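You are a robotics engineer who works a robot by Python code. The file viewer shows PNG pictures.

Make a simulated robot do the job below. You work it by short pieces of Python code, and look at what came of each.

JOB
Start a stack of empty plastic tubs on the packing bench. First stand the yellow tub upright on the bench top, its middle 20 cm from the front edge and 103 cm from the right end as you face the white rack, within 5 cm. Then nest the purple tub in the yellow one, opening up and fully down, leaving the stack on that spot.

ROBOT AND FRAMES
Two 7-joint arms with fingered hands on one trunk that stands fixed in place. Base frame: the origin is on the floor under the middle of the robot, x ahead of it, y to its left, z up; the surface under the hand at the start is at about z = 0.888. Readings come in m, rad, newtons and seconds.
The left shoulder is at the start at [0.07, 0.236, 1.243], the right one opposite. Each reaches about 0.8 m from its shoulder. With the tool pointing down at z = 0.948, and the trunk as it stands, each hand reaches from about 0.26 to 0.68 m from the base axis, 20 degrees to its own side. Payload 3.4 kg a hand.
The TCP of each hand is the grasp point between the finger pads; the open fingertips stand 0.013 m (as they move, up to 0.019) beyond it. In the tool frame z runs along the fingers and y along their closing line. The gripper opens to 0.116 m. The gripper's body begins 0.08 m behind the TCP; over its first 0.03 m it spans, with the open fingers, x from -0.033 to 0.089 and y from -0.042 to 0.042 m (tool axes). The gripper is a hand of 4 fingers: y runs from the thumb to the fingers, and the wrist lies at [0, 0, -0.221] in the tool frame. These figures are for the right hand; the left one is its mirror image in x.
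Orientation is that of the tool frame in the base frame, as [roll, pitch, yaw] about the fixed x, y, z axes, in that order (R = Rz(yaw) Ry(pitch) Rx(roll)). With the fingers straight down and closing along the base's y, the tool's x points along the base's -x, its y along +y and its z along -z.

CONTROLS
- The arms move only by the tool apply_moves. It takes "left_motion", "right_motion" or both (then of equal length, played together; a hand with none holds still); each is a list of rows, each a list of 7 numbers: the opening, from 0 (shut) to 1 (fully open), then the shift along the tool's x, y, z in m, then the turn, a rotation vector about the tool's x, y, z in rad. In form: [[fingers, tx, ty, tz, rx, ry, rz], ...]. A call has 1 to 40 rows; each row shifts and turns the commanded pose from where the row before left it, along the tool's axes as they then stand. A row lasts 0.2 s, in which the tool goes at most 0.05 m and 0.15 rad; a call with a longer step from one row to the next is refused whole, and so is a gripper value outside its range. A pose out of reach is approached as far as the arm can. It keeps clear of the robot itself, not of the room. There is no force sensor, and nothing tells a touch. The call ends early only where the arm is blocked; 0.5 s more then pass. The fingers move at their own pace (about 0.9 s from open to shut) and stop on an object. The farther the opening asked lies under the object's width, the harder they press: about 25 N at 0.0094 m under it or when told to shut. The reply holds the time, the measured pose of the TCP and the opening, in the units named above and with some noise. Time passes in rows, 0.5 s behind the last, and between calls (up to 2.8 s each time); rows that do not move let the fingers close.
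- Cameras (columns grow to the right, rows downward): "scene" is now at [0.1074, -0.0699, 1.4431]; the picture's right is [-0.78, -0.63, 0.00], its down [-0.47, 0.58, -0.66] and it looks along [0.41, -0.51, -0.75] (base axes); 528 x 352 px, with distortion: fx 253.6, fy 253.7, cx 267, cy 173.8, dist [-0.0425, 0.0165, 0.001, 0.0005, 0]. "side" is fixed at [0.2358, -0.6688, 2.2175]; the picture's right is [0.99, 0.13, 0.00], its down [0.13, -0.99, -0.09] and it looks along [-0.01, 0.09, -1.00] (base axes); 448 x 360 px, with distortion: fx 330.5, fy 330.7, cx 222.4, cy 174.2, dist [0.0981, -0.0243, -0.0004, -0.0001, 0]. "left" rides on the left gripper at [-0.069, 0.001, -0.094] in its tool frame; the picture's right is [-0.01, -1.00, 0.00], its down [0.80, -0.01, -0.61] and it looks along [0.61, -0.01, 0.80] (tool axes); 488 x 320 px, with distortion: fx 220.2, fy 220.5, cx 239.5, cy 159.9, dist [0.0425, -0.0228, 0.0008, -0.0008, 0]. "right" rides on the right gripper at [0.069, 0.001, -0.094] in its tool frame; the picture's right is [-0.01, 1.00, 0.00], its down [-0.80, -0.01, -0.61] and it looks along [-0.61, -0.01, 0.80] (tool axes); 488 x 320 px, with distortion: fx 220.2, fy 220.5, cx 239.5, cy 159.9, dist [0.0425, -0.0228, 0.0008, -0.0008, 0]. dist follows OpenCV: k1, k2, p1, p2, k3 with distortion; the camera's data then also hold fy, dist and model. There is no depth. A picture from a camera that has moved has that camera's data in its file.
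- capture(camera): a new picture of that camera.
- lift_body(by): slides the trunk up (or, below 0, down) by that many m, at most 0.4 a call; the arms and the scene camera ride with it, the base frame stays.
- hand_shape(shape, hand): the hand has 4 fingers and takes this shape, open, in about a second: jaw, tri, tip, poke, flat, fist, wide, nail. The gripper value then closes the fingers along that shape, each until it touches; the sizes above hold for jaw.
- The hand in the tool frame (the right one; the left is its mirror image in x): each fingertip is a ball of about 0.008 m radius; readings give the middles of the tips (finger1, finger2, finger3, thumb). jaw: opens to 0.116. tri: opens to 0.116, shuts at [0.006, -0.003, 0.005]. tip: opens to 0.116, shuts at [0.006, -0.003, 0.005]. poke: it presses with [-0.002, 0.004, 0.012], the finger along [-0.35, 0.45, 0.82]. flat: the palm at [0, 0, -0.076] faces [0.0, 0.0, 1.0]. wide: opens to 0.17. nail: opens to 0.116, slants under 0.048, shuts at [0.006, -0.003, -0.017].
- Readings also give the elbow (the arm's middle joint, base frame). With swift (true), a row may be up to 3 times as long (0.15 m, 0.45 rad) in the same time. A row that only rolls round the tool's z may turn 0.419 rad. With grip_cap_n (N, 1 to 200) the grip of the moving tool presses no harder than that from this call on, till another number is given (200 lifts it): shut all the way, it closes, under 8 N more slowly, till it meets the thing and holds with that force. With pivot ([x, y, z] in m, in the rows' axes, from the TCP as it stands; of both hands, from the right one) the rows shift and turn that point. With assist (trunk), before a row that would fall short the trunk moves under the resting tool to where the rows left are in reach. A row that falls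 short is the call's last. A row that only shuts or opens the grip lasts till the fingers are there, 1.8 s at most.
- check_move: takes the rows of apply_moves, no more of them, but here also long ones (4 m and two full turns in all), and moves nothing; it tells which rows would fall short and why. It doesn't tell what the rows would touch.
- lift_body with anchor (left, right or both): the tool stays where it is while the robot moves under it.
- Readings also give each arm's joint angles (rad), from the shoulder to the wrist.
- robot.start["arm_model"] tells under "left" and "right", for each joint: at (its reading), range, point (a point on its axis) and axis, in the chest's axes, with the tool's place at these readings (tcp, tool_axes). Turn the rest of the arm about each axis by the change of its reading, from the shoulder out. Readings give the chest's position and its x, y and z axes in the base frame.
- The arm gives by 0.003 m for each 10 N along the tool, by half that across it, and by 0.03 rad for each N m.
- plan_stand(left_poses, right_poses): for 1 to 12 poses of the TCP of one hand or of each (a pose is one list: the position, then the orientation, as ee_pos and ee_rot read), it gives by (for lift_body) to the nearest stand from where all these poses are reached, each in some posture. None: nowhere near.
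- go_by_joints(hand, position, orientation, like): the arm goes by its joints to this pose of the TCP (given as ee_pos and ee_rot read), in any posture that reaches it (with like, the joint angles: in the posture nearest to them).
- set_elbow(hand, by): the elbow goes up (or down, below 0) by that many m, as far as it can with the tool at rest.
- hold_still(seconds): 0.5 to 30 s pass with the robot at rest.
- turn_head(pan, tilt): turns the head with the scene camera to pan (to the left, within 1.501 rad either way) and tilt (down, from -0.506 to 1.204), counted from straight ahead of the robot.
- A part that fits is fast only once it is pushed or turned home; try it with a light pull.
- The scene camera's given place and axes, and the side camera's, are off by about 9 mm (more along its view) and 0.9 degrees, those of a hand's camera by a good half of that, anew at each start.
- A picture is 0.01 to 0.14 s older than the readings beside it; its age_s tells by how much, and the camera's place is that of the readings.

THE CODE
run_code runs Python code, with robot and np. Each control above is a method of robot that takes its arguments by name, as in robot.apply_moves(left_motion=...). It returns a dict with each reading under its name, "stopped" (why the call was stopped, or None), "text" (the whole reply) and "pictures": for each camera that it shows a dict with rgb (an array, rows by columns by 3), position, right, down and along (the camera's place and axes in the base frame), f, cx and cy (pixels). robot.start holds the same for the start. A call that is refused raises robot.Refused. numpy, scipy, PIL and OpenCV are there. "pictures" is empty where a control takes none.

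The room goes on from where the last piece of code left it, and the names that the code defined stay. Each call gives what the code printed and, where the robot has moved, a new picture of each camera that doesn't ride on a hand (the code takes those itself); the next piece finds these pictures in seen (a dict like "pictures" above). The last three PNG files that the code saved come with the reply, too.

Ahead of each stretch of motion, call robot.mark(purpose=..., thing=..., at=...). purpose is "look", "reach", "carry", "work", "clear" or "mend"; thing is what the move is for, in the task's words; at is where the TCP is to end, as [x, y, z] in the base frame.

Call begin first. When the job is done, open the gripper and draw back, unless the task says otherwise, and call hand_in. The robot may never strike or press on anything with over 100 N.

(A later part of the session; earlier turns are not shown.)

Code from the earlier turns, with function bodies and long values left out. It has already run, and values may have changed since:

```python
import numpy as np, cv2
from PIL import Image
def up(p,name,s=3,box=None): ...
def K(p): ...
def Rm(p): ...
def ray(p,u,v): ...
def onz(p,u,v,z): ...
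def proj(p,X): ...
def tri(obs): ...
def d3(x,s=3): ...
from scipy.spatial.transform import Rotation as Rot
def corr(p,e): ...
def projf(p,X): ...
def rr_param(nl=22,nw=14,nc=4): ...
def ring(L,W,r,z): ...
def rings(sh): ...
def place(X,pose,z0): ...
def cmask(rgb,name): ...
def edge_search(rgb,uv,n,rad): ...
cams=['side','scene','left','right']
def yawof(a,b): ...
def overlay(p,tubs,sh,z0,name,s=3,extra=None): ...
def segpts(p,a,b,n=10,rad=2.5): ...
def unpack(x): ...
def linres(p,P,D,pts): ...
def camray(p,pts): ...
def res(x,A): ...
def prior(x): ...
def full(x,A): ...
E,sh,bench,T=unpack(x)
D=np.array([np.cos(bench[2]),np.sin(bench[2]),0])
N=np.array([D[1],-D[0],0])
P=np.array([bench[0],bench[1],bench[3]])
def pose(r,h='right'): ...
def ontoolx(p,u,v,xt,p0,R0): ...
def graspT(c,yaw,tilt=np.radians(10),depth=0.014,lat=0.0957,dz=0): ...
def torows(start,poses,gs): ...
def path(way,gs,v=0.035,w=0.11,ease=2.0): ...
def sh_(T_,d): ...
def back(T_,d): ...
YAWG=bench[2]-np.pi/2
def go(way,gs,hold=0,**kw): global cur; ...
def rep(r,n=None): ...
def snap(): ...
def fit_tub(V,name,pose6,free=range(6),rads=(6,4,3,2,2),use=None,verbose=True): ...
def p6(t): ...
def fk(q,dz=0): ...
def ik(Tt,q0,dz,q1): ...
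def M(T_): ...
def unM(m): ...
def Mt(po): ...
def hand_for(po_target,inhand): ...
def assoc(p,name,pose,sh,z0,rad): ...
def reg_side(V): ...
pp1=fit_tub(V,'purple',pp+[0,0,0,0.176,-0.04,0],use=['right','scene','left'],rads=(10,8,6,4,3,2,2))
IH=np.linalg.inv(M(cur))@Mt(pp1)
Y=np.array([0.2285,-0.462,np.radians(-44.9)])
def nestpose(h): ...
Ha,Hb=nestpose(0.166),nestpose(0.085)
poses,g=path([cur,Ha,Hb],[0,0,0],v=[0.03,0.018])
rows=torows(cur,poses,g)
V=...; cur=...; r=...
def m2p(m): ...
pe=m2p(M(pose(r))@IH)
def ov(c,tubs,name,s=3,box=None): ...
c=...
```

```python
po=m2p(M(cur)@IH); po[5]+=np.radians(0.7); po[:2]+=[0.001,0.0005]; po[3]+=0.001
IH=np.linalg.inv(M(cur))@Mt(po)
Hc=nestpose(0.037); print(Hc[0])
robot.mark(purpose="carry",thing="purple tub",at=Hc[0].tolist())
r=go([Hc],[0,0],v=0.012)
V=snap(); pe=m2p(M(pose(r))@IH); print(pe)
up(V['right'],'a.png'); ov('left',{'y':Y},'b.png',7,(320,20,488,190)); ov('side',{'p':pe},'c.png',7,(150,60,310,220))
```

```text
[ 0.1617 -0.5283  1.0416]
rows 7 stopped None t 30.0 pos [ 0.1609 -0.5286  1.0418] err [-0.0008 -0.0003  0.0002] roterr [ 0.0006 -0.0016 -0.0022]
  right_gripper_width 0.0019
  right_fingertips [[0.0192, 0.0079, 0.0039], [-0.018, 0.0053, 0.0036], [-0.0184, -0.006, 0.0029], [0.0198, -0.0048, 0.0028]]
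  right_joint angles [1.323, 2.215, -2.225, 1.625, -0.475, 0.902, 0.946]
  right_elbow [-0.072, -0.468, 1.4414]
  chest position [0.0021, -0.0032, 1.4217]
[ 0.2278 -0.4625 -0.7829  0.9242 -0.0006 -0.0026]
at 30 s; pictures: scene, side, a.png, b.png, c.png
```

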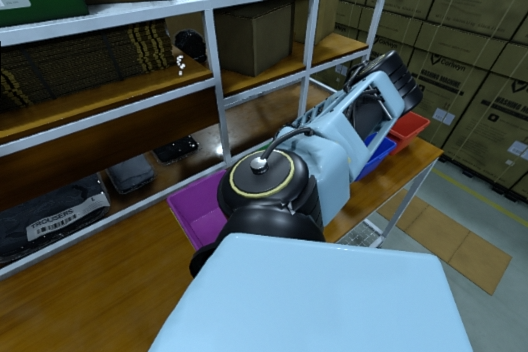

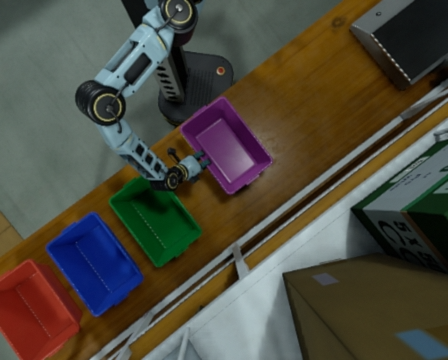

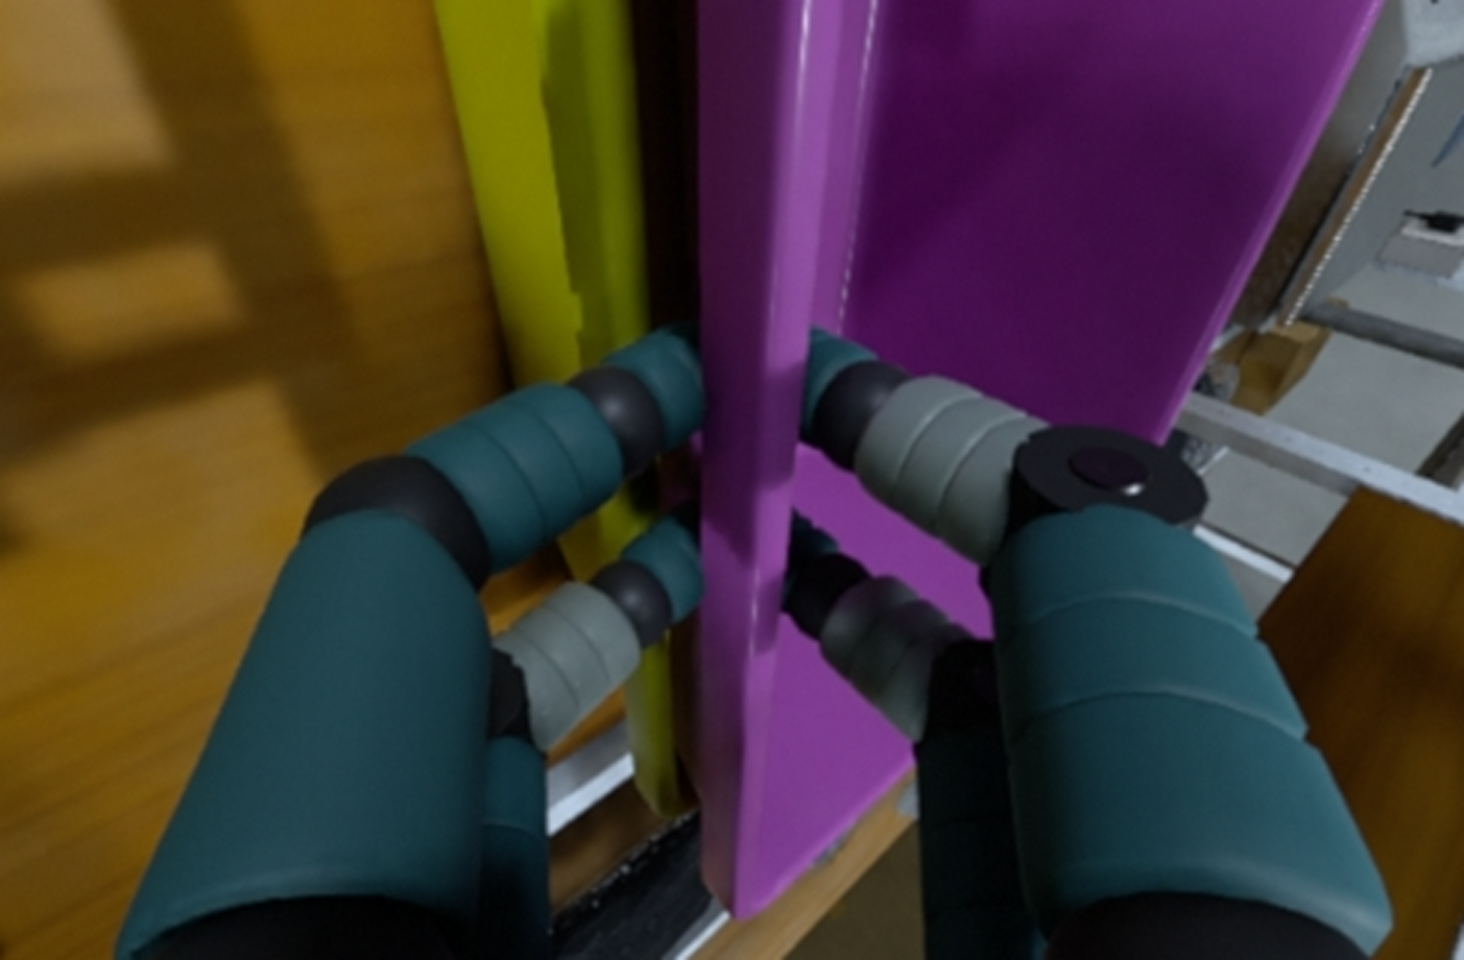

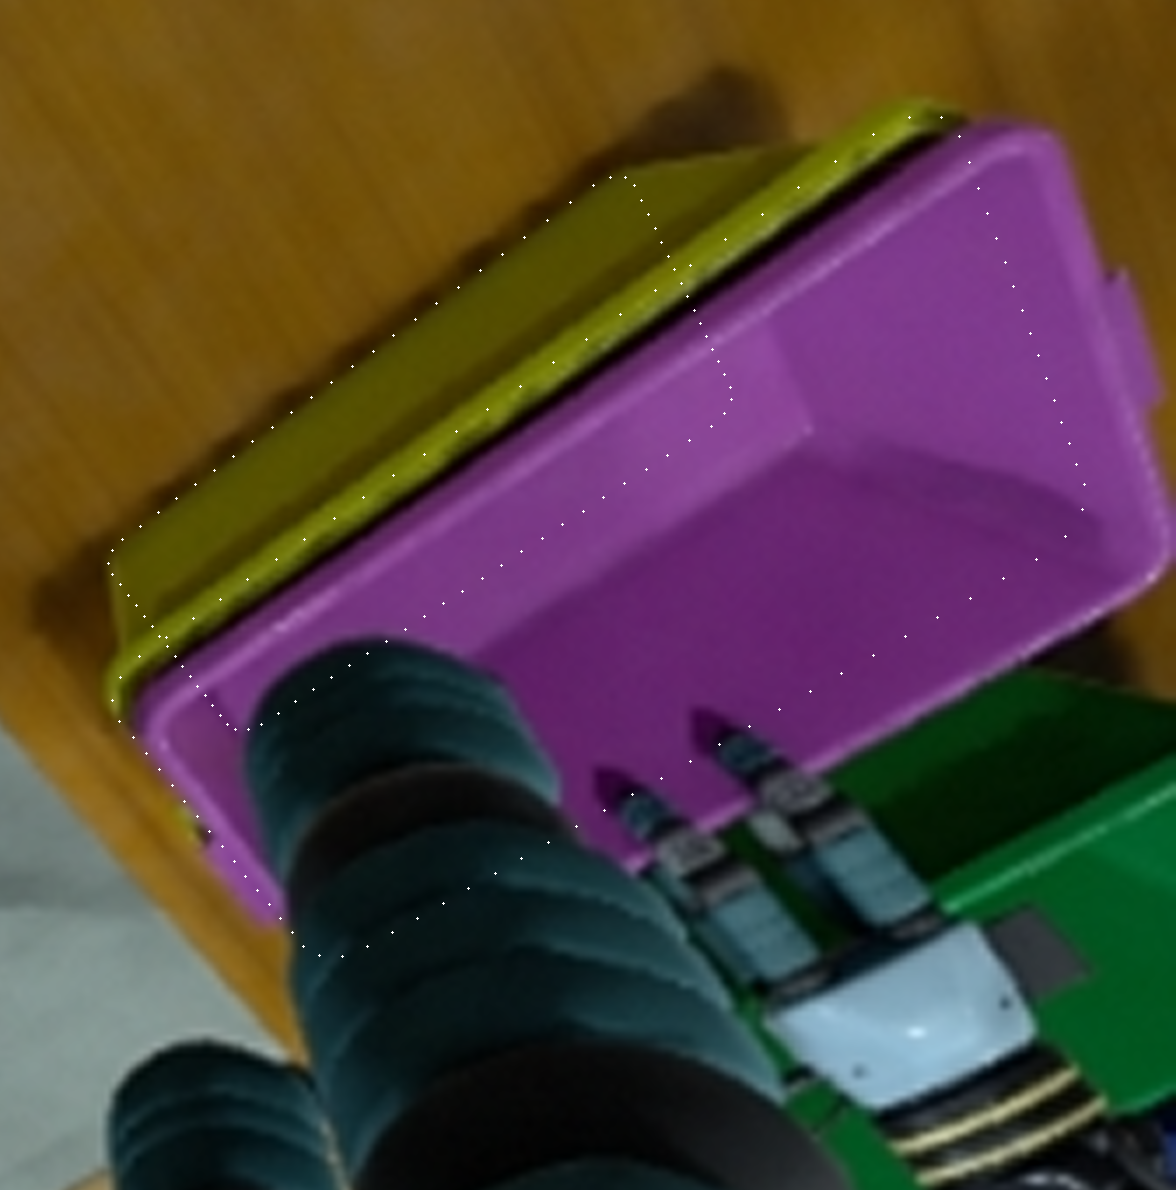

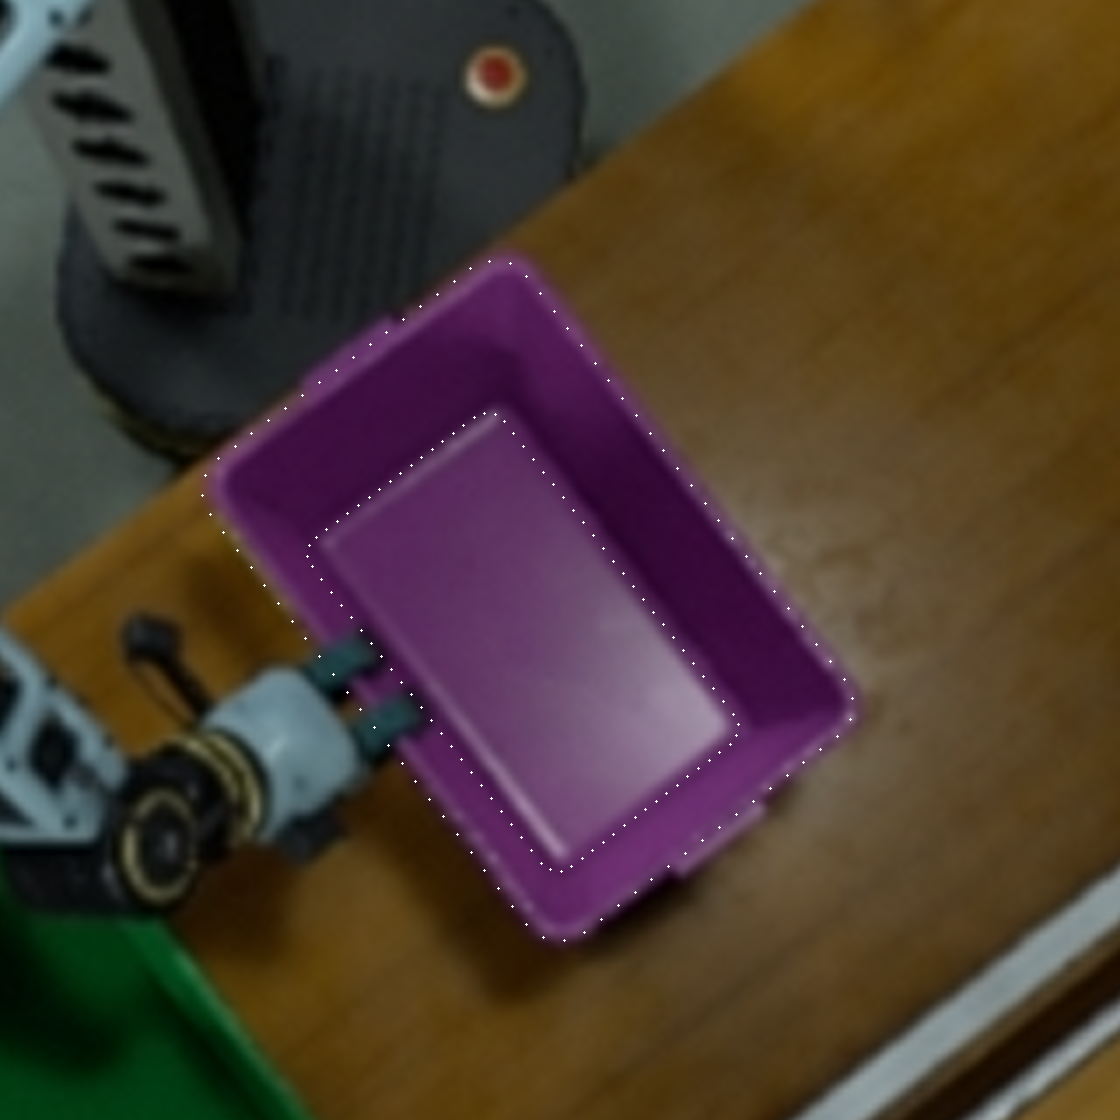

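```python
gs=[0.08,0.17,0.27,0.38,0.5]; dzs=[0.003,0.0075,0.012,0.017,0.022]; outs=[0,0.001,0.002,0.004,0.006]
poses=[sh_(cur,np.array([0,0,a])-b*D) for a,b in zip(dzs,outs)]
robot.mark(purpose="clear",thing="purple tub",at=poses[-1][0].tolist())
r=robot.apply_moves(right_motion=torows(cur,poses,gs)); cur=poses[-1]; rep(r,5)
V=snap()
up(V['right'],'a.png'); ov('left',{'y':Y},'b.png',7,(320,20,488,190)); up(V['side'],'c.png',7,(150,60,310,220))
```

```text
rows 5 stopped None t 31.6 pos [ 0.1565 -0.5323  1.0637] err [-0.001   0.0003  0.0001] roterr [-0.0024 -0.     -0.001 ]
  right_gripper_width 0.0598
  right_fingertips [[0.0194, 0.0355, 0.0055], [-0.0183, 0.0368, 0.0049], [-0.0192, -0.0402, 0.0044], [0.0193, -0.0389, 0.0029]]
  right_joint angles [1.265, 2.257, -2.149, 1.655, -0.478, 0.939, 0.967]
  right_elbow [-0.0815, -0.4598, 1.4526]
  chest position [0.0007, -0.0025, 1.4213]
at 32 s; pictures: scene, side, a.png, b.png, c.png
```

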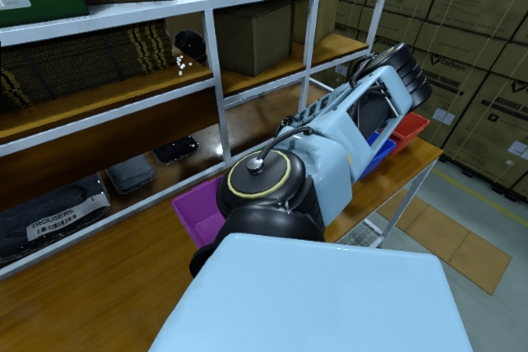

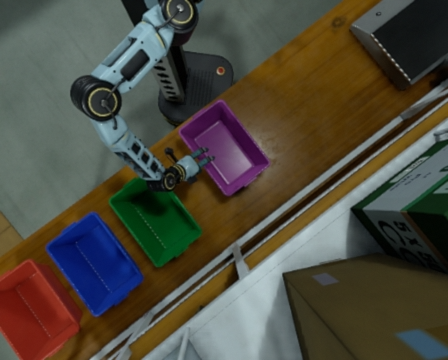

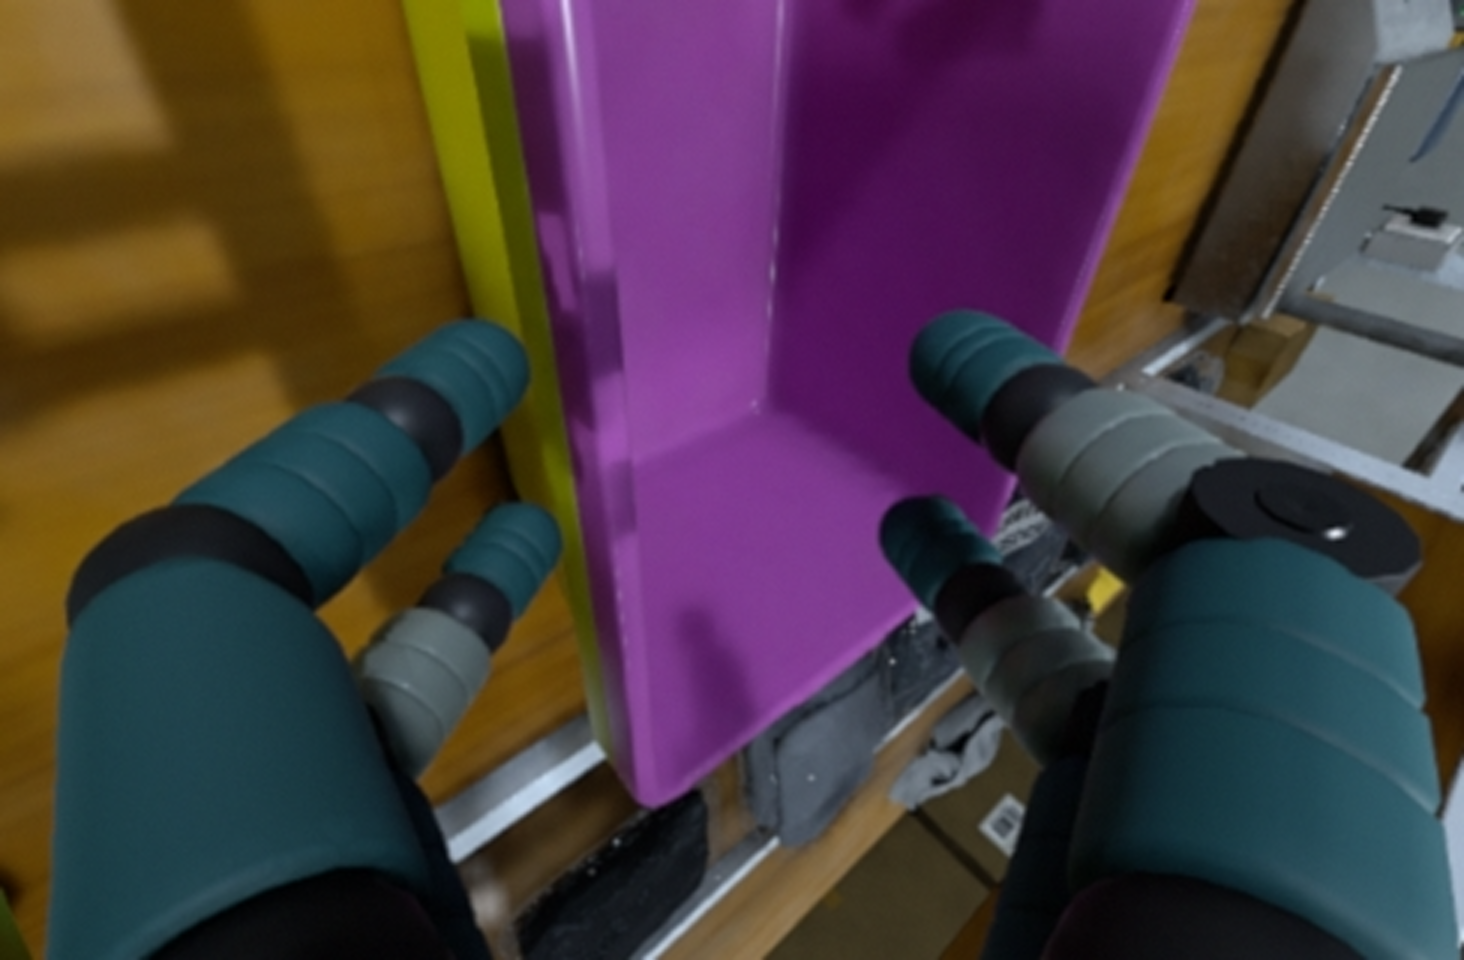

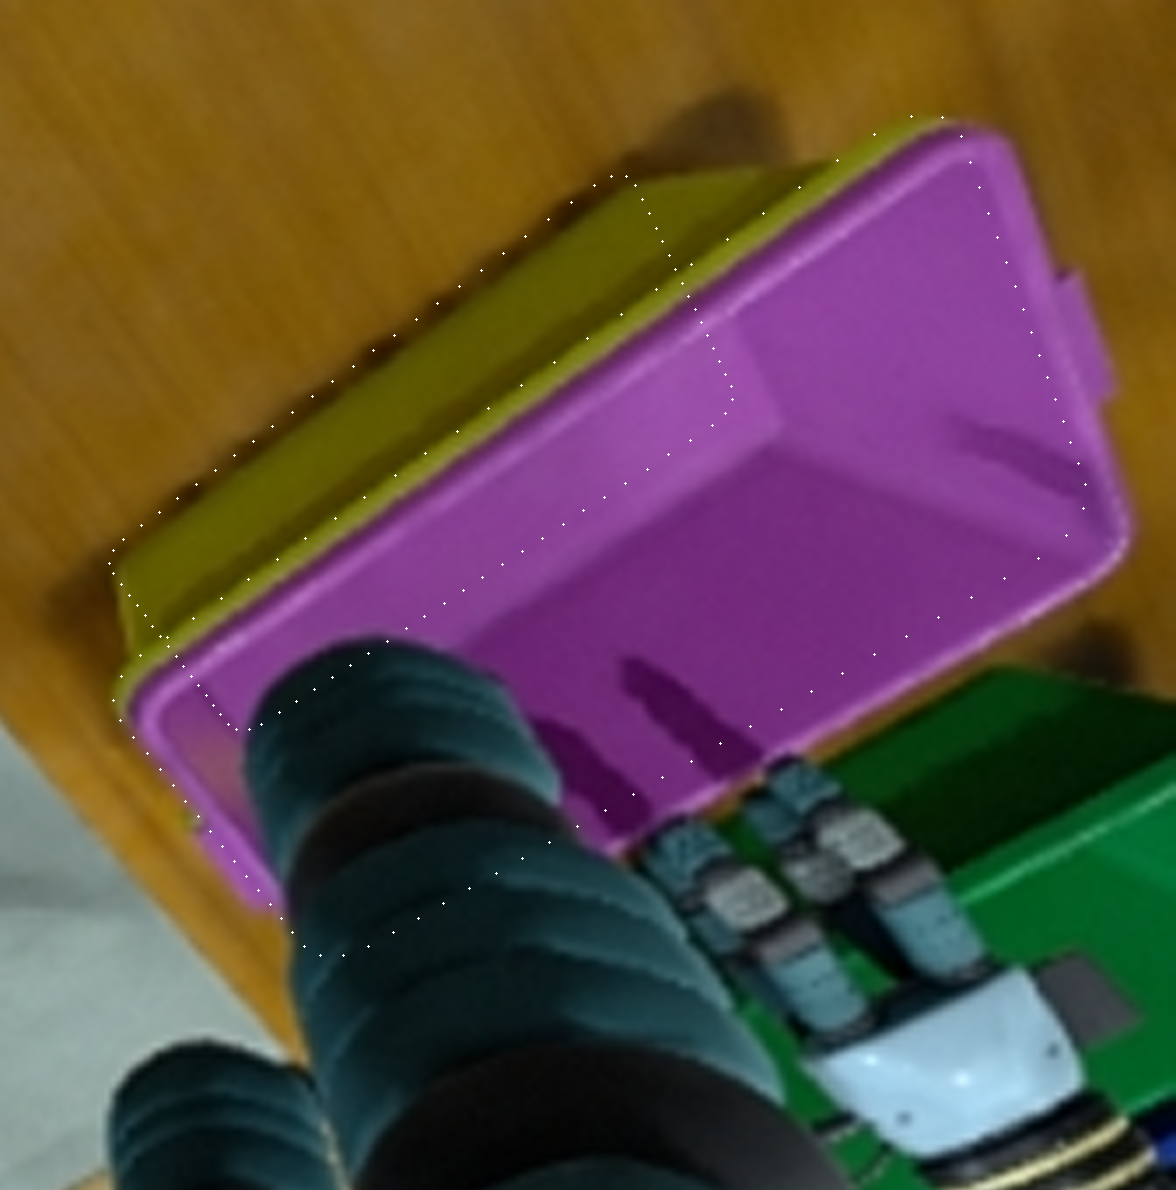

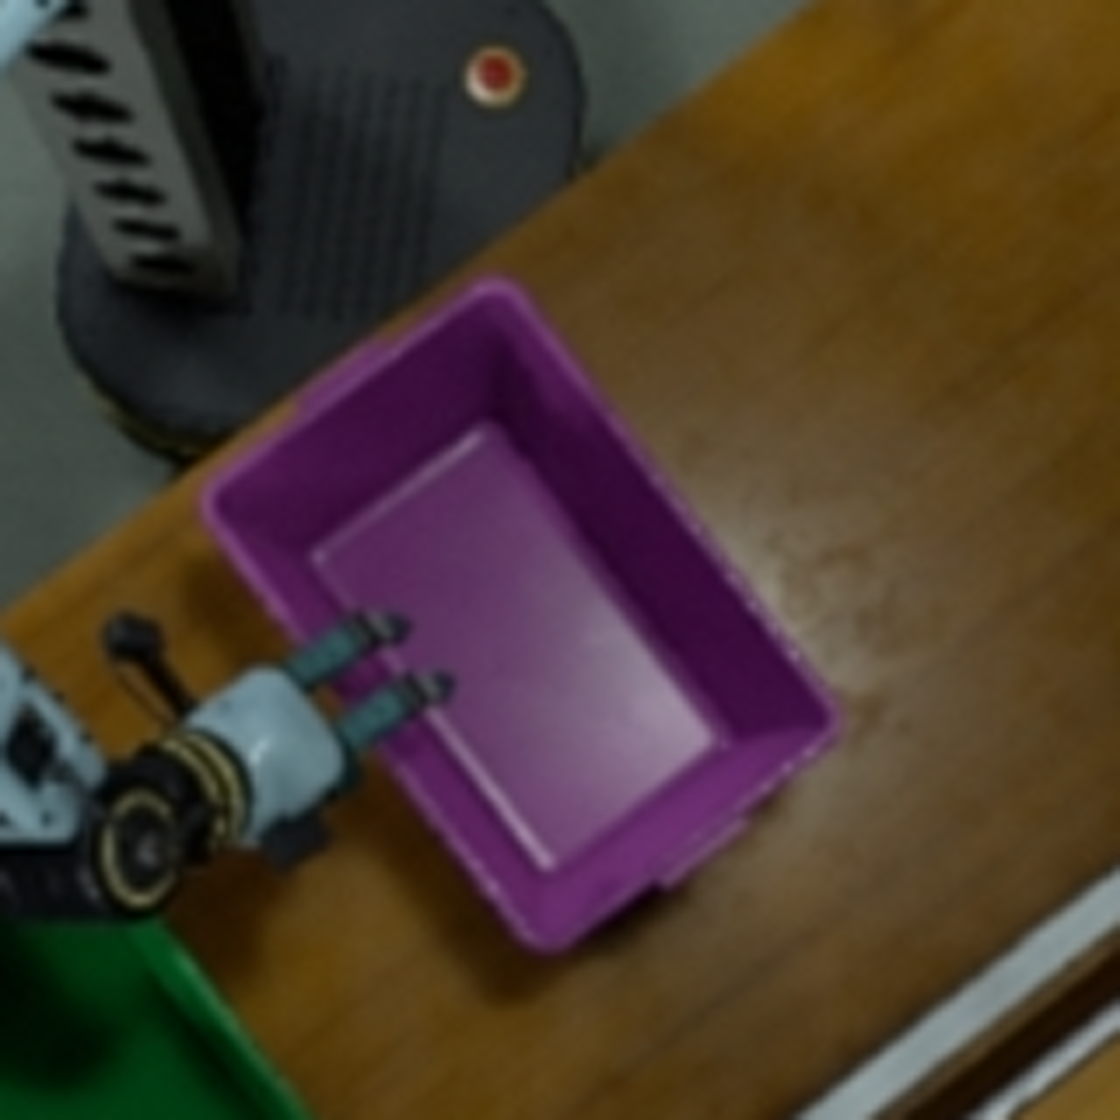

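```python
y4=fit_tub(V,'yellow',p6(Y)+np.r_[-0.006*D[:2],0,0,0,0],free=[0,1,2],use=['left','right'],rads=(3,2,2))
p4=fit_tub(V,'purple',y4+[0,0,0,0.016,0,0],use=['right','left','scene','side'],rads=(4,3,2,2))
p5=fit_tub(V,'purple',y4+[0,0,0,0.016,0,0],use=['right','left','scene'],rads=(4,3,2,2))
for q in(y4,p4,p5): print('from right end %.3f, from front edge %.3f'%((np.r_[q[:2],0]-P)@D,(np.r_[q[:2],0]-P)@N))
ov('right',{'p':p5},'a.png'); ov('left',{'p':p5},'b.png',7,(320,20,488,190))
```

```text
yellow xy [ 0.2233 -0.4661] zbottom-bench 0.0 yaw,roll,pitch deg [-45.2478   0.       0.    ] {'left': 9, 'right': 14} med 0.16 sd [0.0016 0.0016 0.0036]
purple xy [ 0.2228 -0.4675] zbottom-bench 0.0163 yaw,roll,pitch deg [-45.4361  -0.4821   0.4143] {'right': 18, 'left': 33, 'scene': 25, 'side': 80} med 0.4 sd [0.0007 0.0003 0.0033 0.0004 0.0037 0.0039]
purple xy [ 0.2232 -0.4676] zbottom-bench 0.0164 yaw,roll,pitch deg [-45.732   -0.5032   0.4424] {'right': 18, 'left': 34, 'scene': 25} med 0.43 sd [0.0007 0.0005 0.0065 0.0004 0.0045 0.0045]
from right end 1.024, from front edge 0.199
from right end 1.023, from front edge 0.200
from right end 1.023, from front edge 0.200
at 32 s; pictures: a.png, b.png
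```

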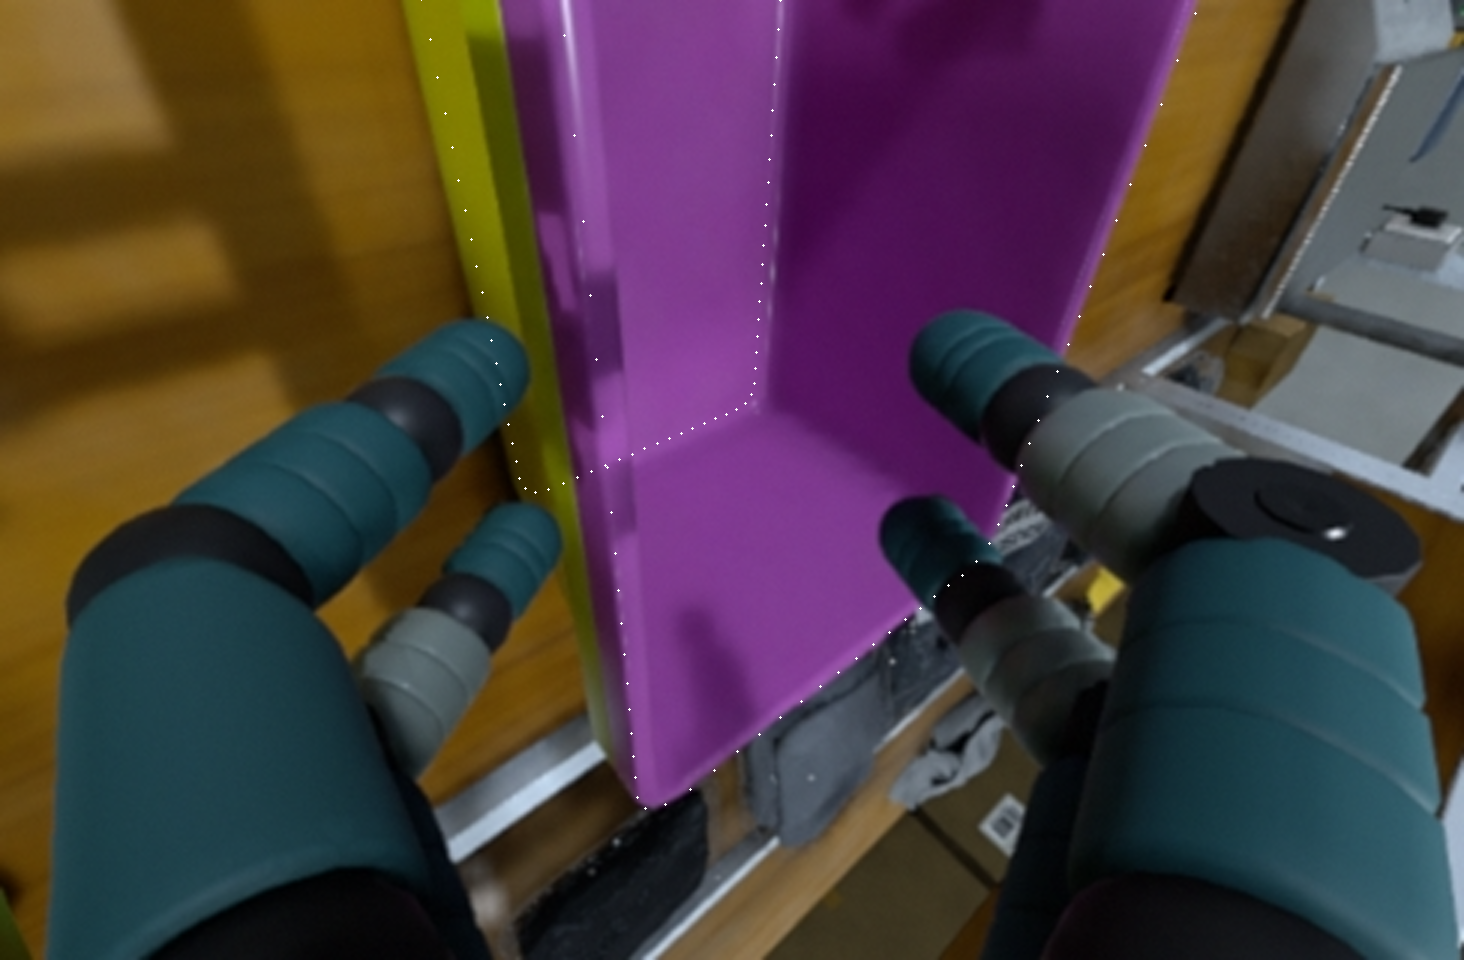

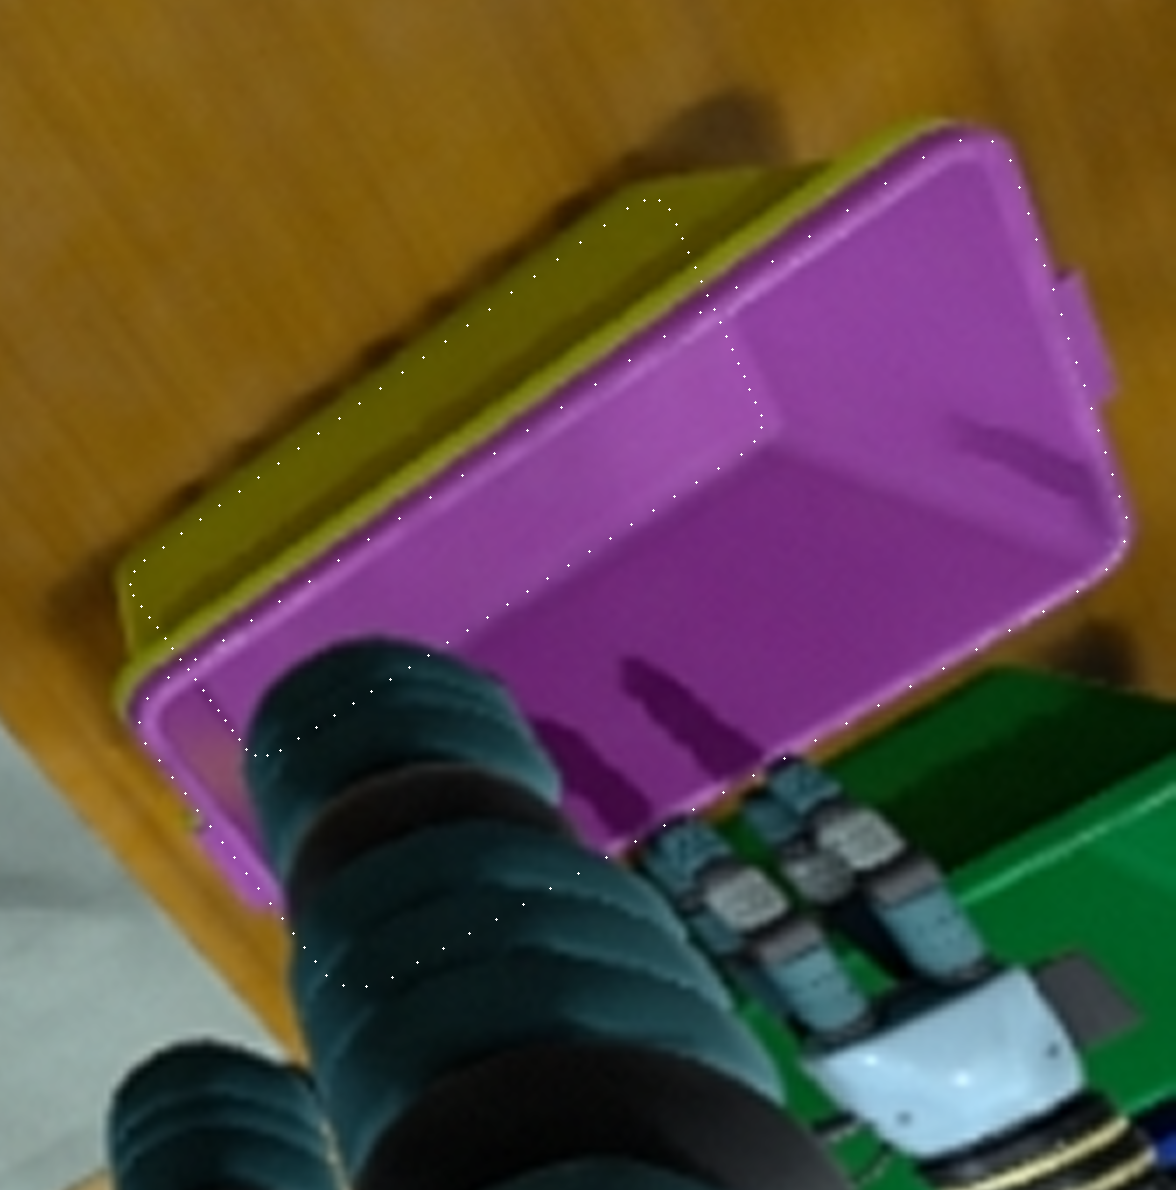

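```python
Wa=graspT(y4,YAWG,tilt=np.radians(32),depth=0.018,lat=0.103,dz=0.105)
We=sh_(graspT(y4,YAWG,tilt=np.radians(18),depth=0.018,lat=0.105,dz=0.2),0.02*N)
poses,g=path([cur,Wa,We],[0.5,0.7,1],v=[0.025,0.035]); rows=torows(cur,poses,g)
c=robot.check_move(right_motion=rows); print(len(rows),c['text'])
if 'every row is in reach' in c['text']:
    robot.mark(purpose="clear",thing="purple tub",at=We[0].tolist())
    r=robot.apply_moves(right_motion=rows); cur=poses[-1]; rep(r,len(rows))
    V=snap()
    p6_=fit_tub(V,'purple',p4,use=['right','left','scene','side'],rads=(4,3,2,2))
    print('from right end %.3f, from front edge %.3f'%((np.r_[p6_[:2],0]-P)@D,(np.r_[p6_[:2],0]-P)@N))
    up(V['right'],'a.png'); up(V['left'],'b.png',7,(320,20,488,190)); ov('side',{**{n:T[n] for n in('green','blue','red')},'p':p6_},'c.png')
```

```text
7 every row is in reach
right fingertips at the last pose, as now bent (base frame): [[0.174, -0.515, 1.215], [0.202, -0.542, 1.216], [0.15, -0.594, 1.193], [0.124, -0.566, 1.193]]
rows 7 stopped None t 33.6 pos [ 0.162  -0.5544  1.2105] err [-0.0014  0.0002  0.0011] roterr [-0.0004 -0.0014  0.0011]
  right_gripper_width 0.1163
  right_fingertips [[0.0189, 0.0659, 0.0046], [-0.0191, 0.0661, 0.0048], [-0.0191, -0.0662, 0.0046], [0.0188, -0.0664, 0.005]]
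  right_joint angles [0.777, 2.545, -1.478, 1.976, -0.686, 0.998, 1.461]
  right_elbow [-0.0732, -0.4133, 1.5727]
  chest position [0.0015, -0.0027, 1.4218]
purple xy [ 0.2212 -0.4695] zbottom-bench 0.0164 yaw,roll,pitch deg [-45.1183  -1.691    0.1982] {'right': 34, 'left': 34, 'scene': 25, 'side': 63} med 0.27 sd [0.0006 0.0005 0.0031 0.0005 0.004  0.0053]
from right end 1.020, from front edge 0.200
at 34 s; pictures: scene, side, a.png, b.png, c.png
```

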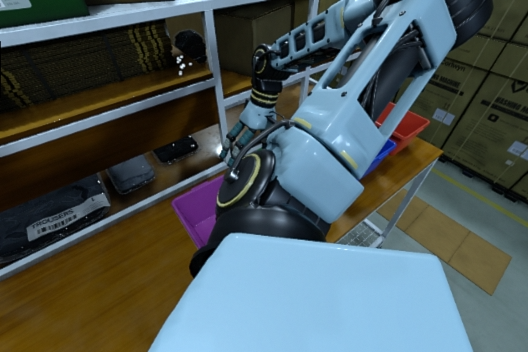

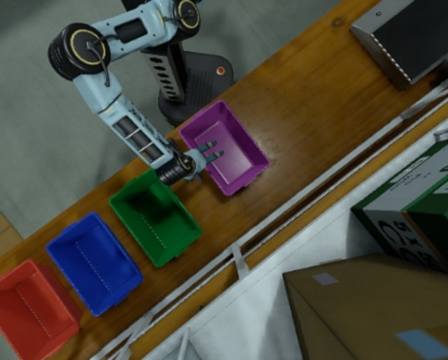

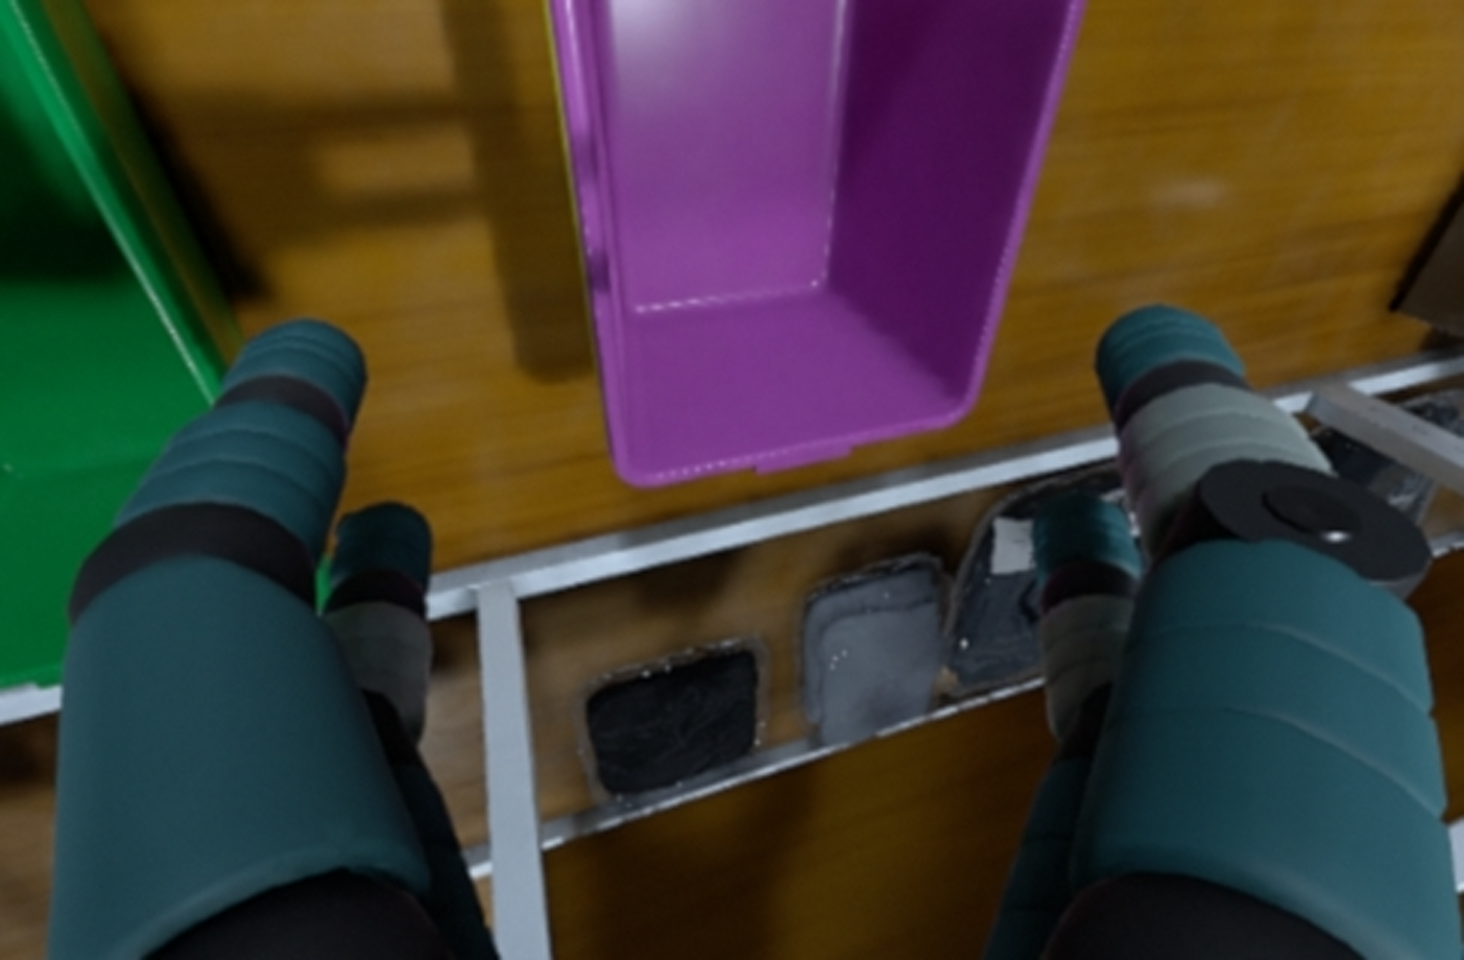

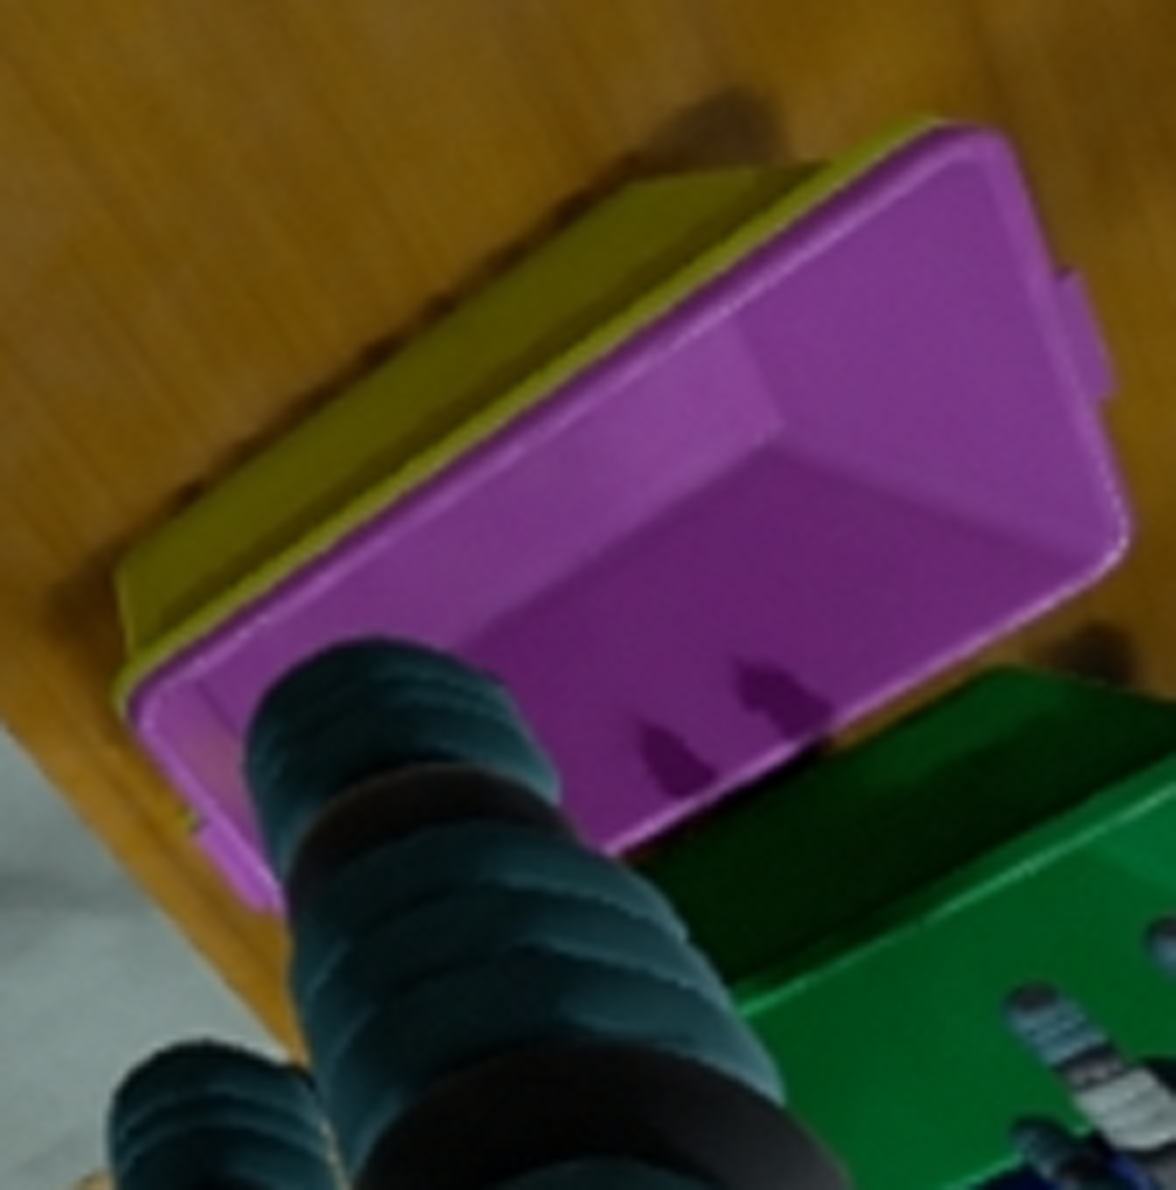

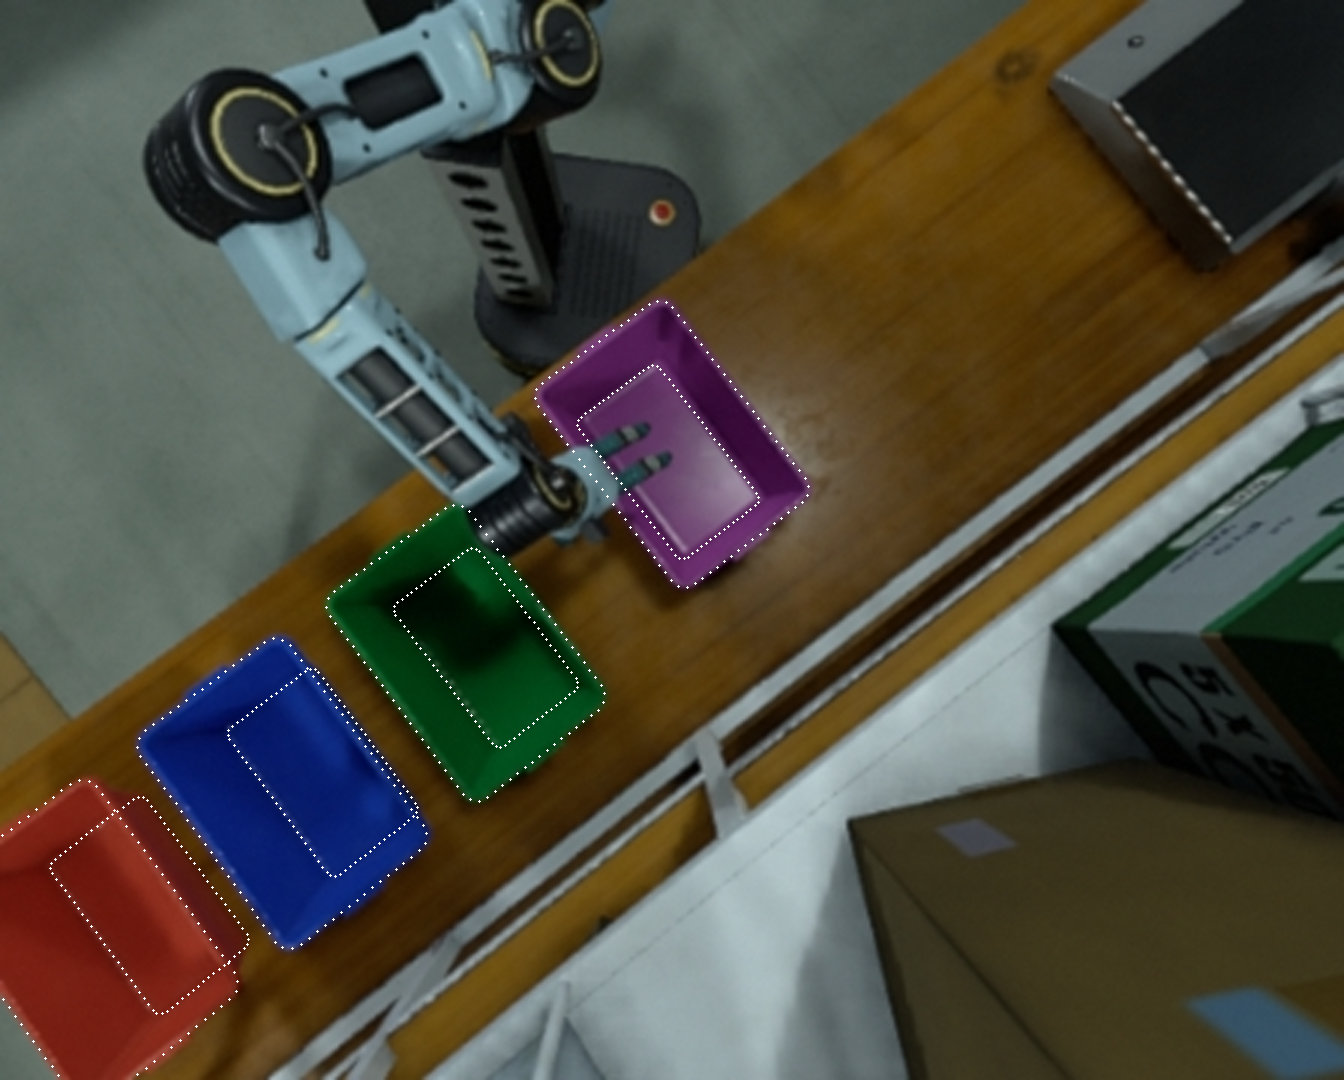

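Request:
hand_in()

```text
Handed in.
```

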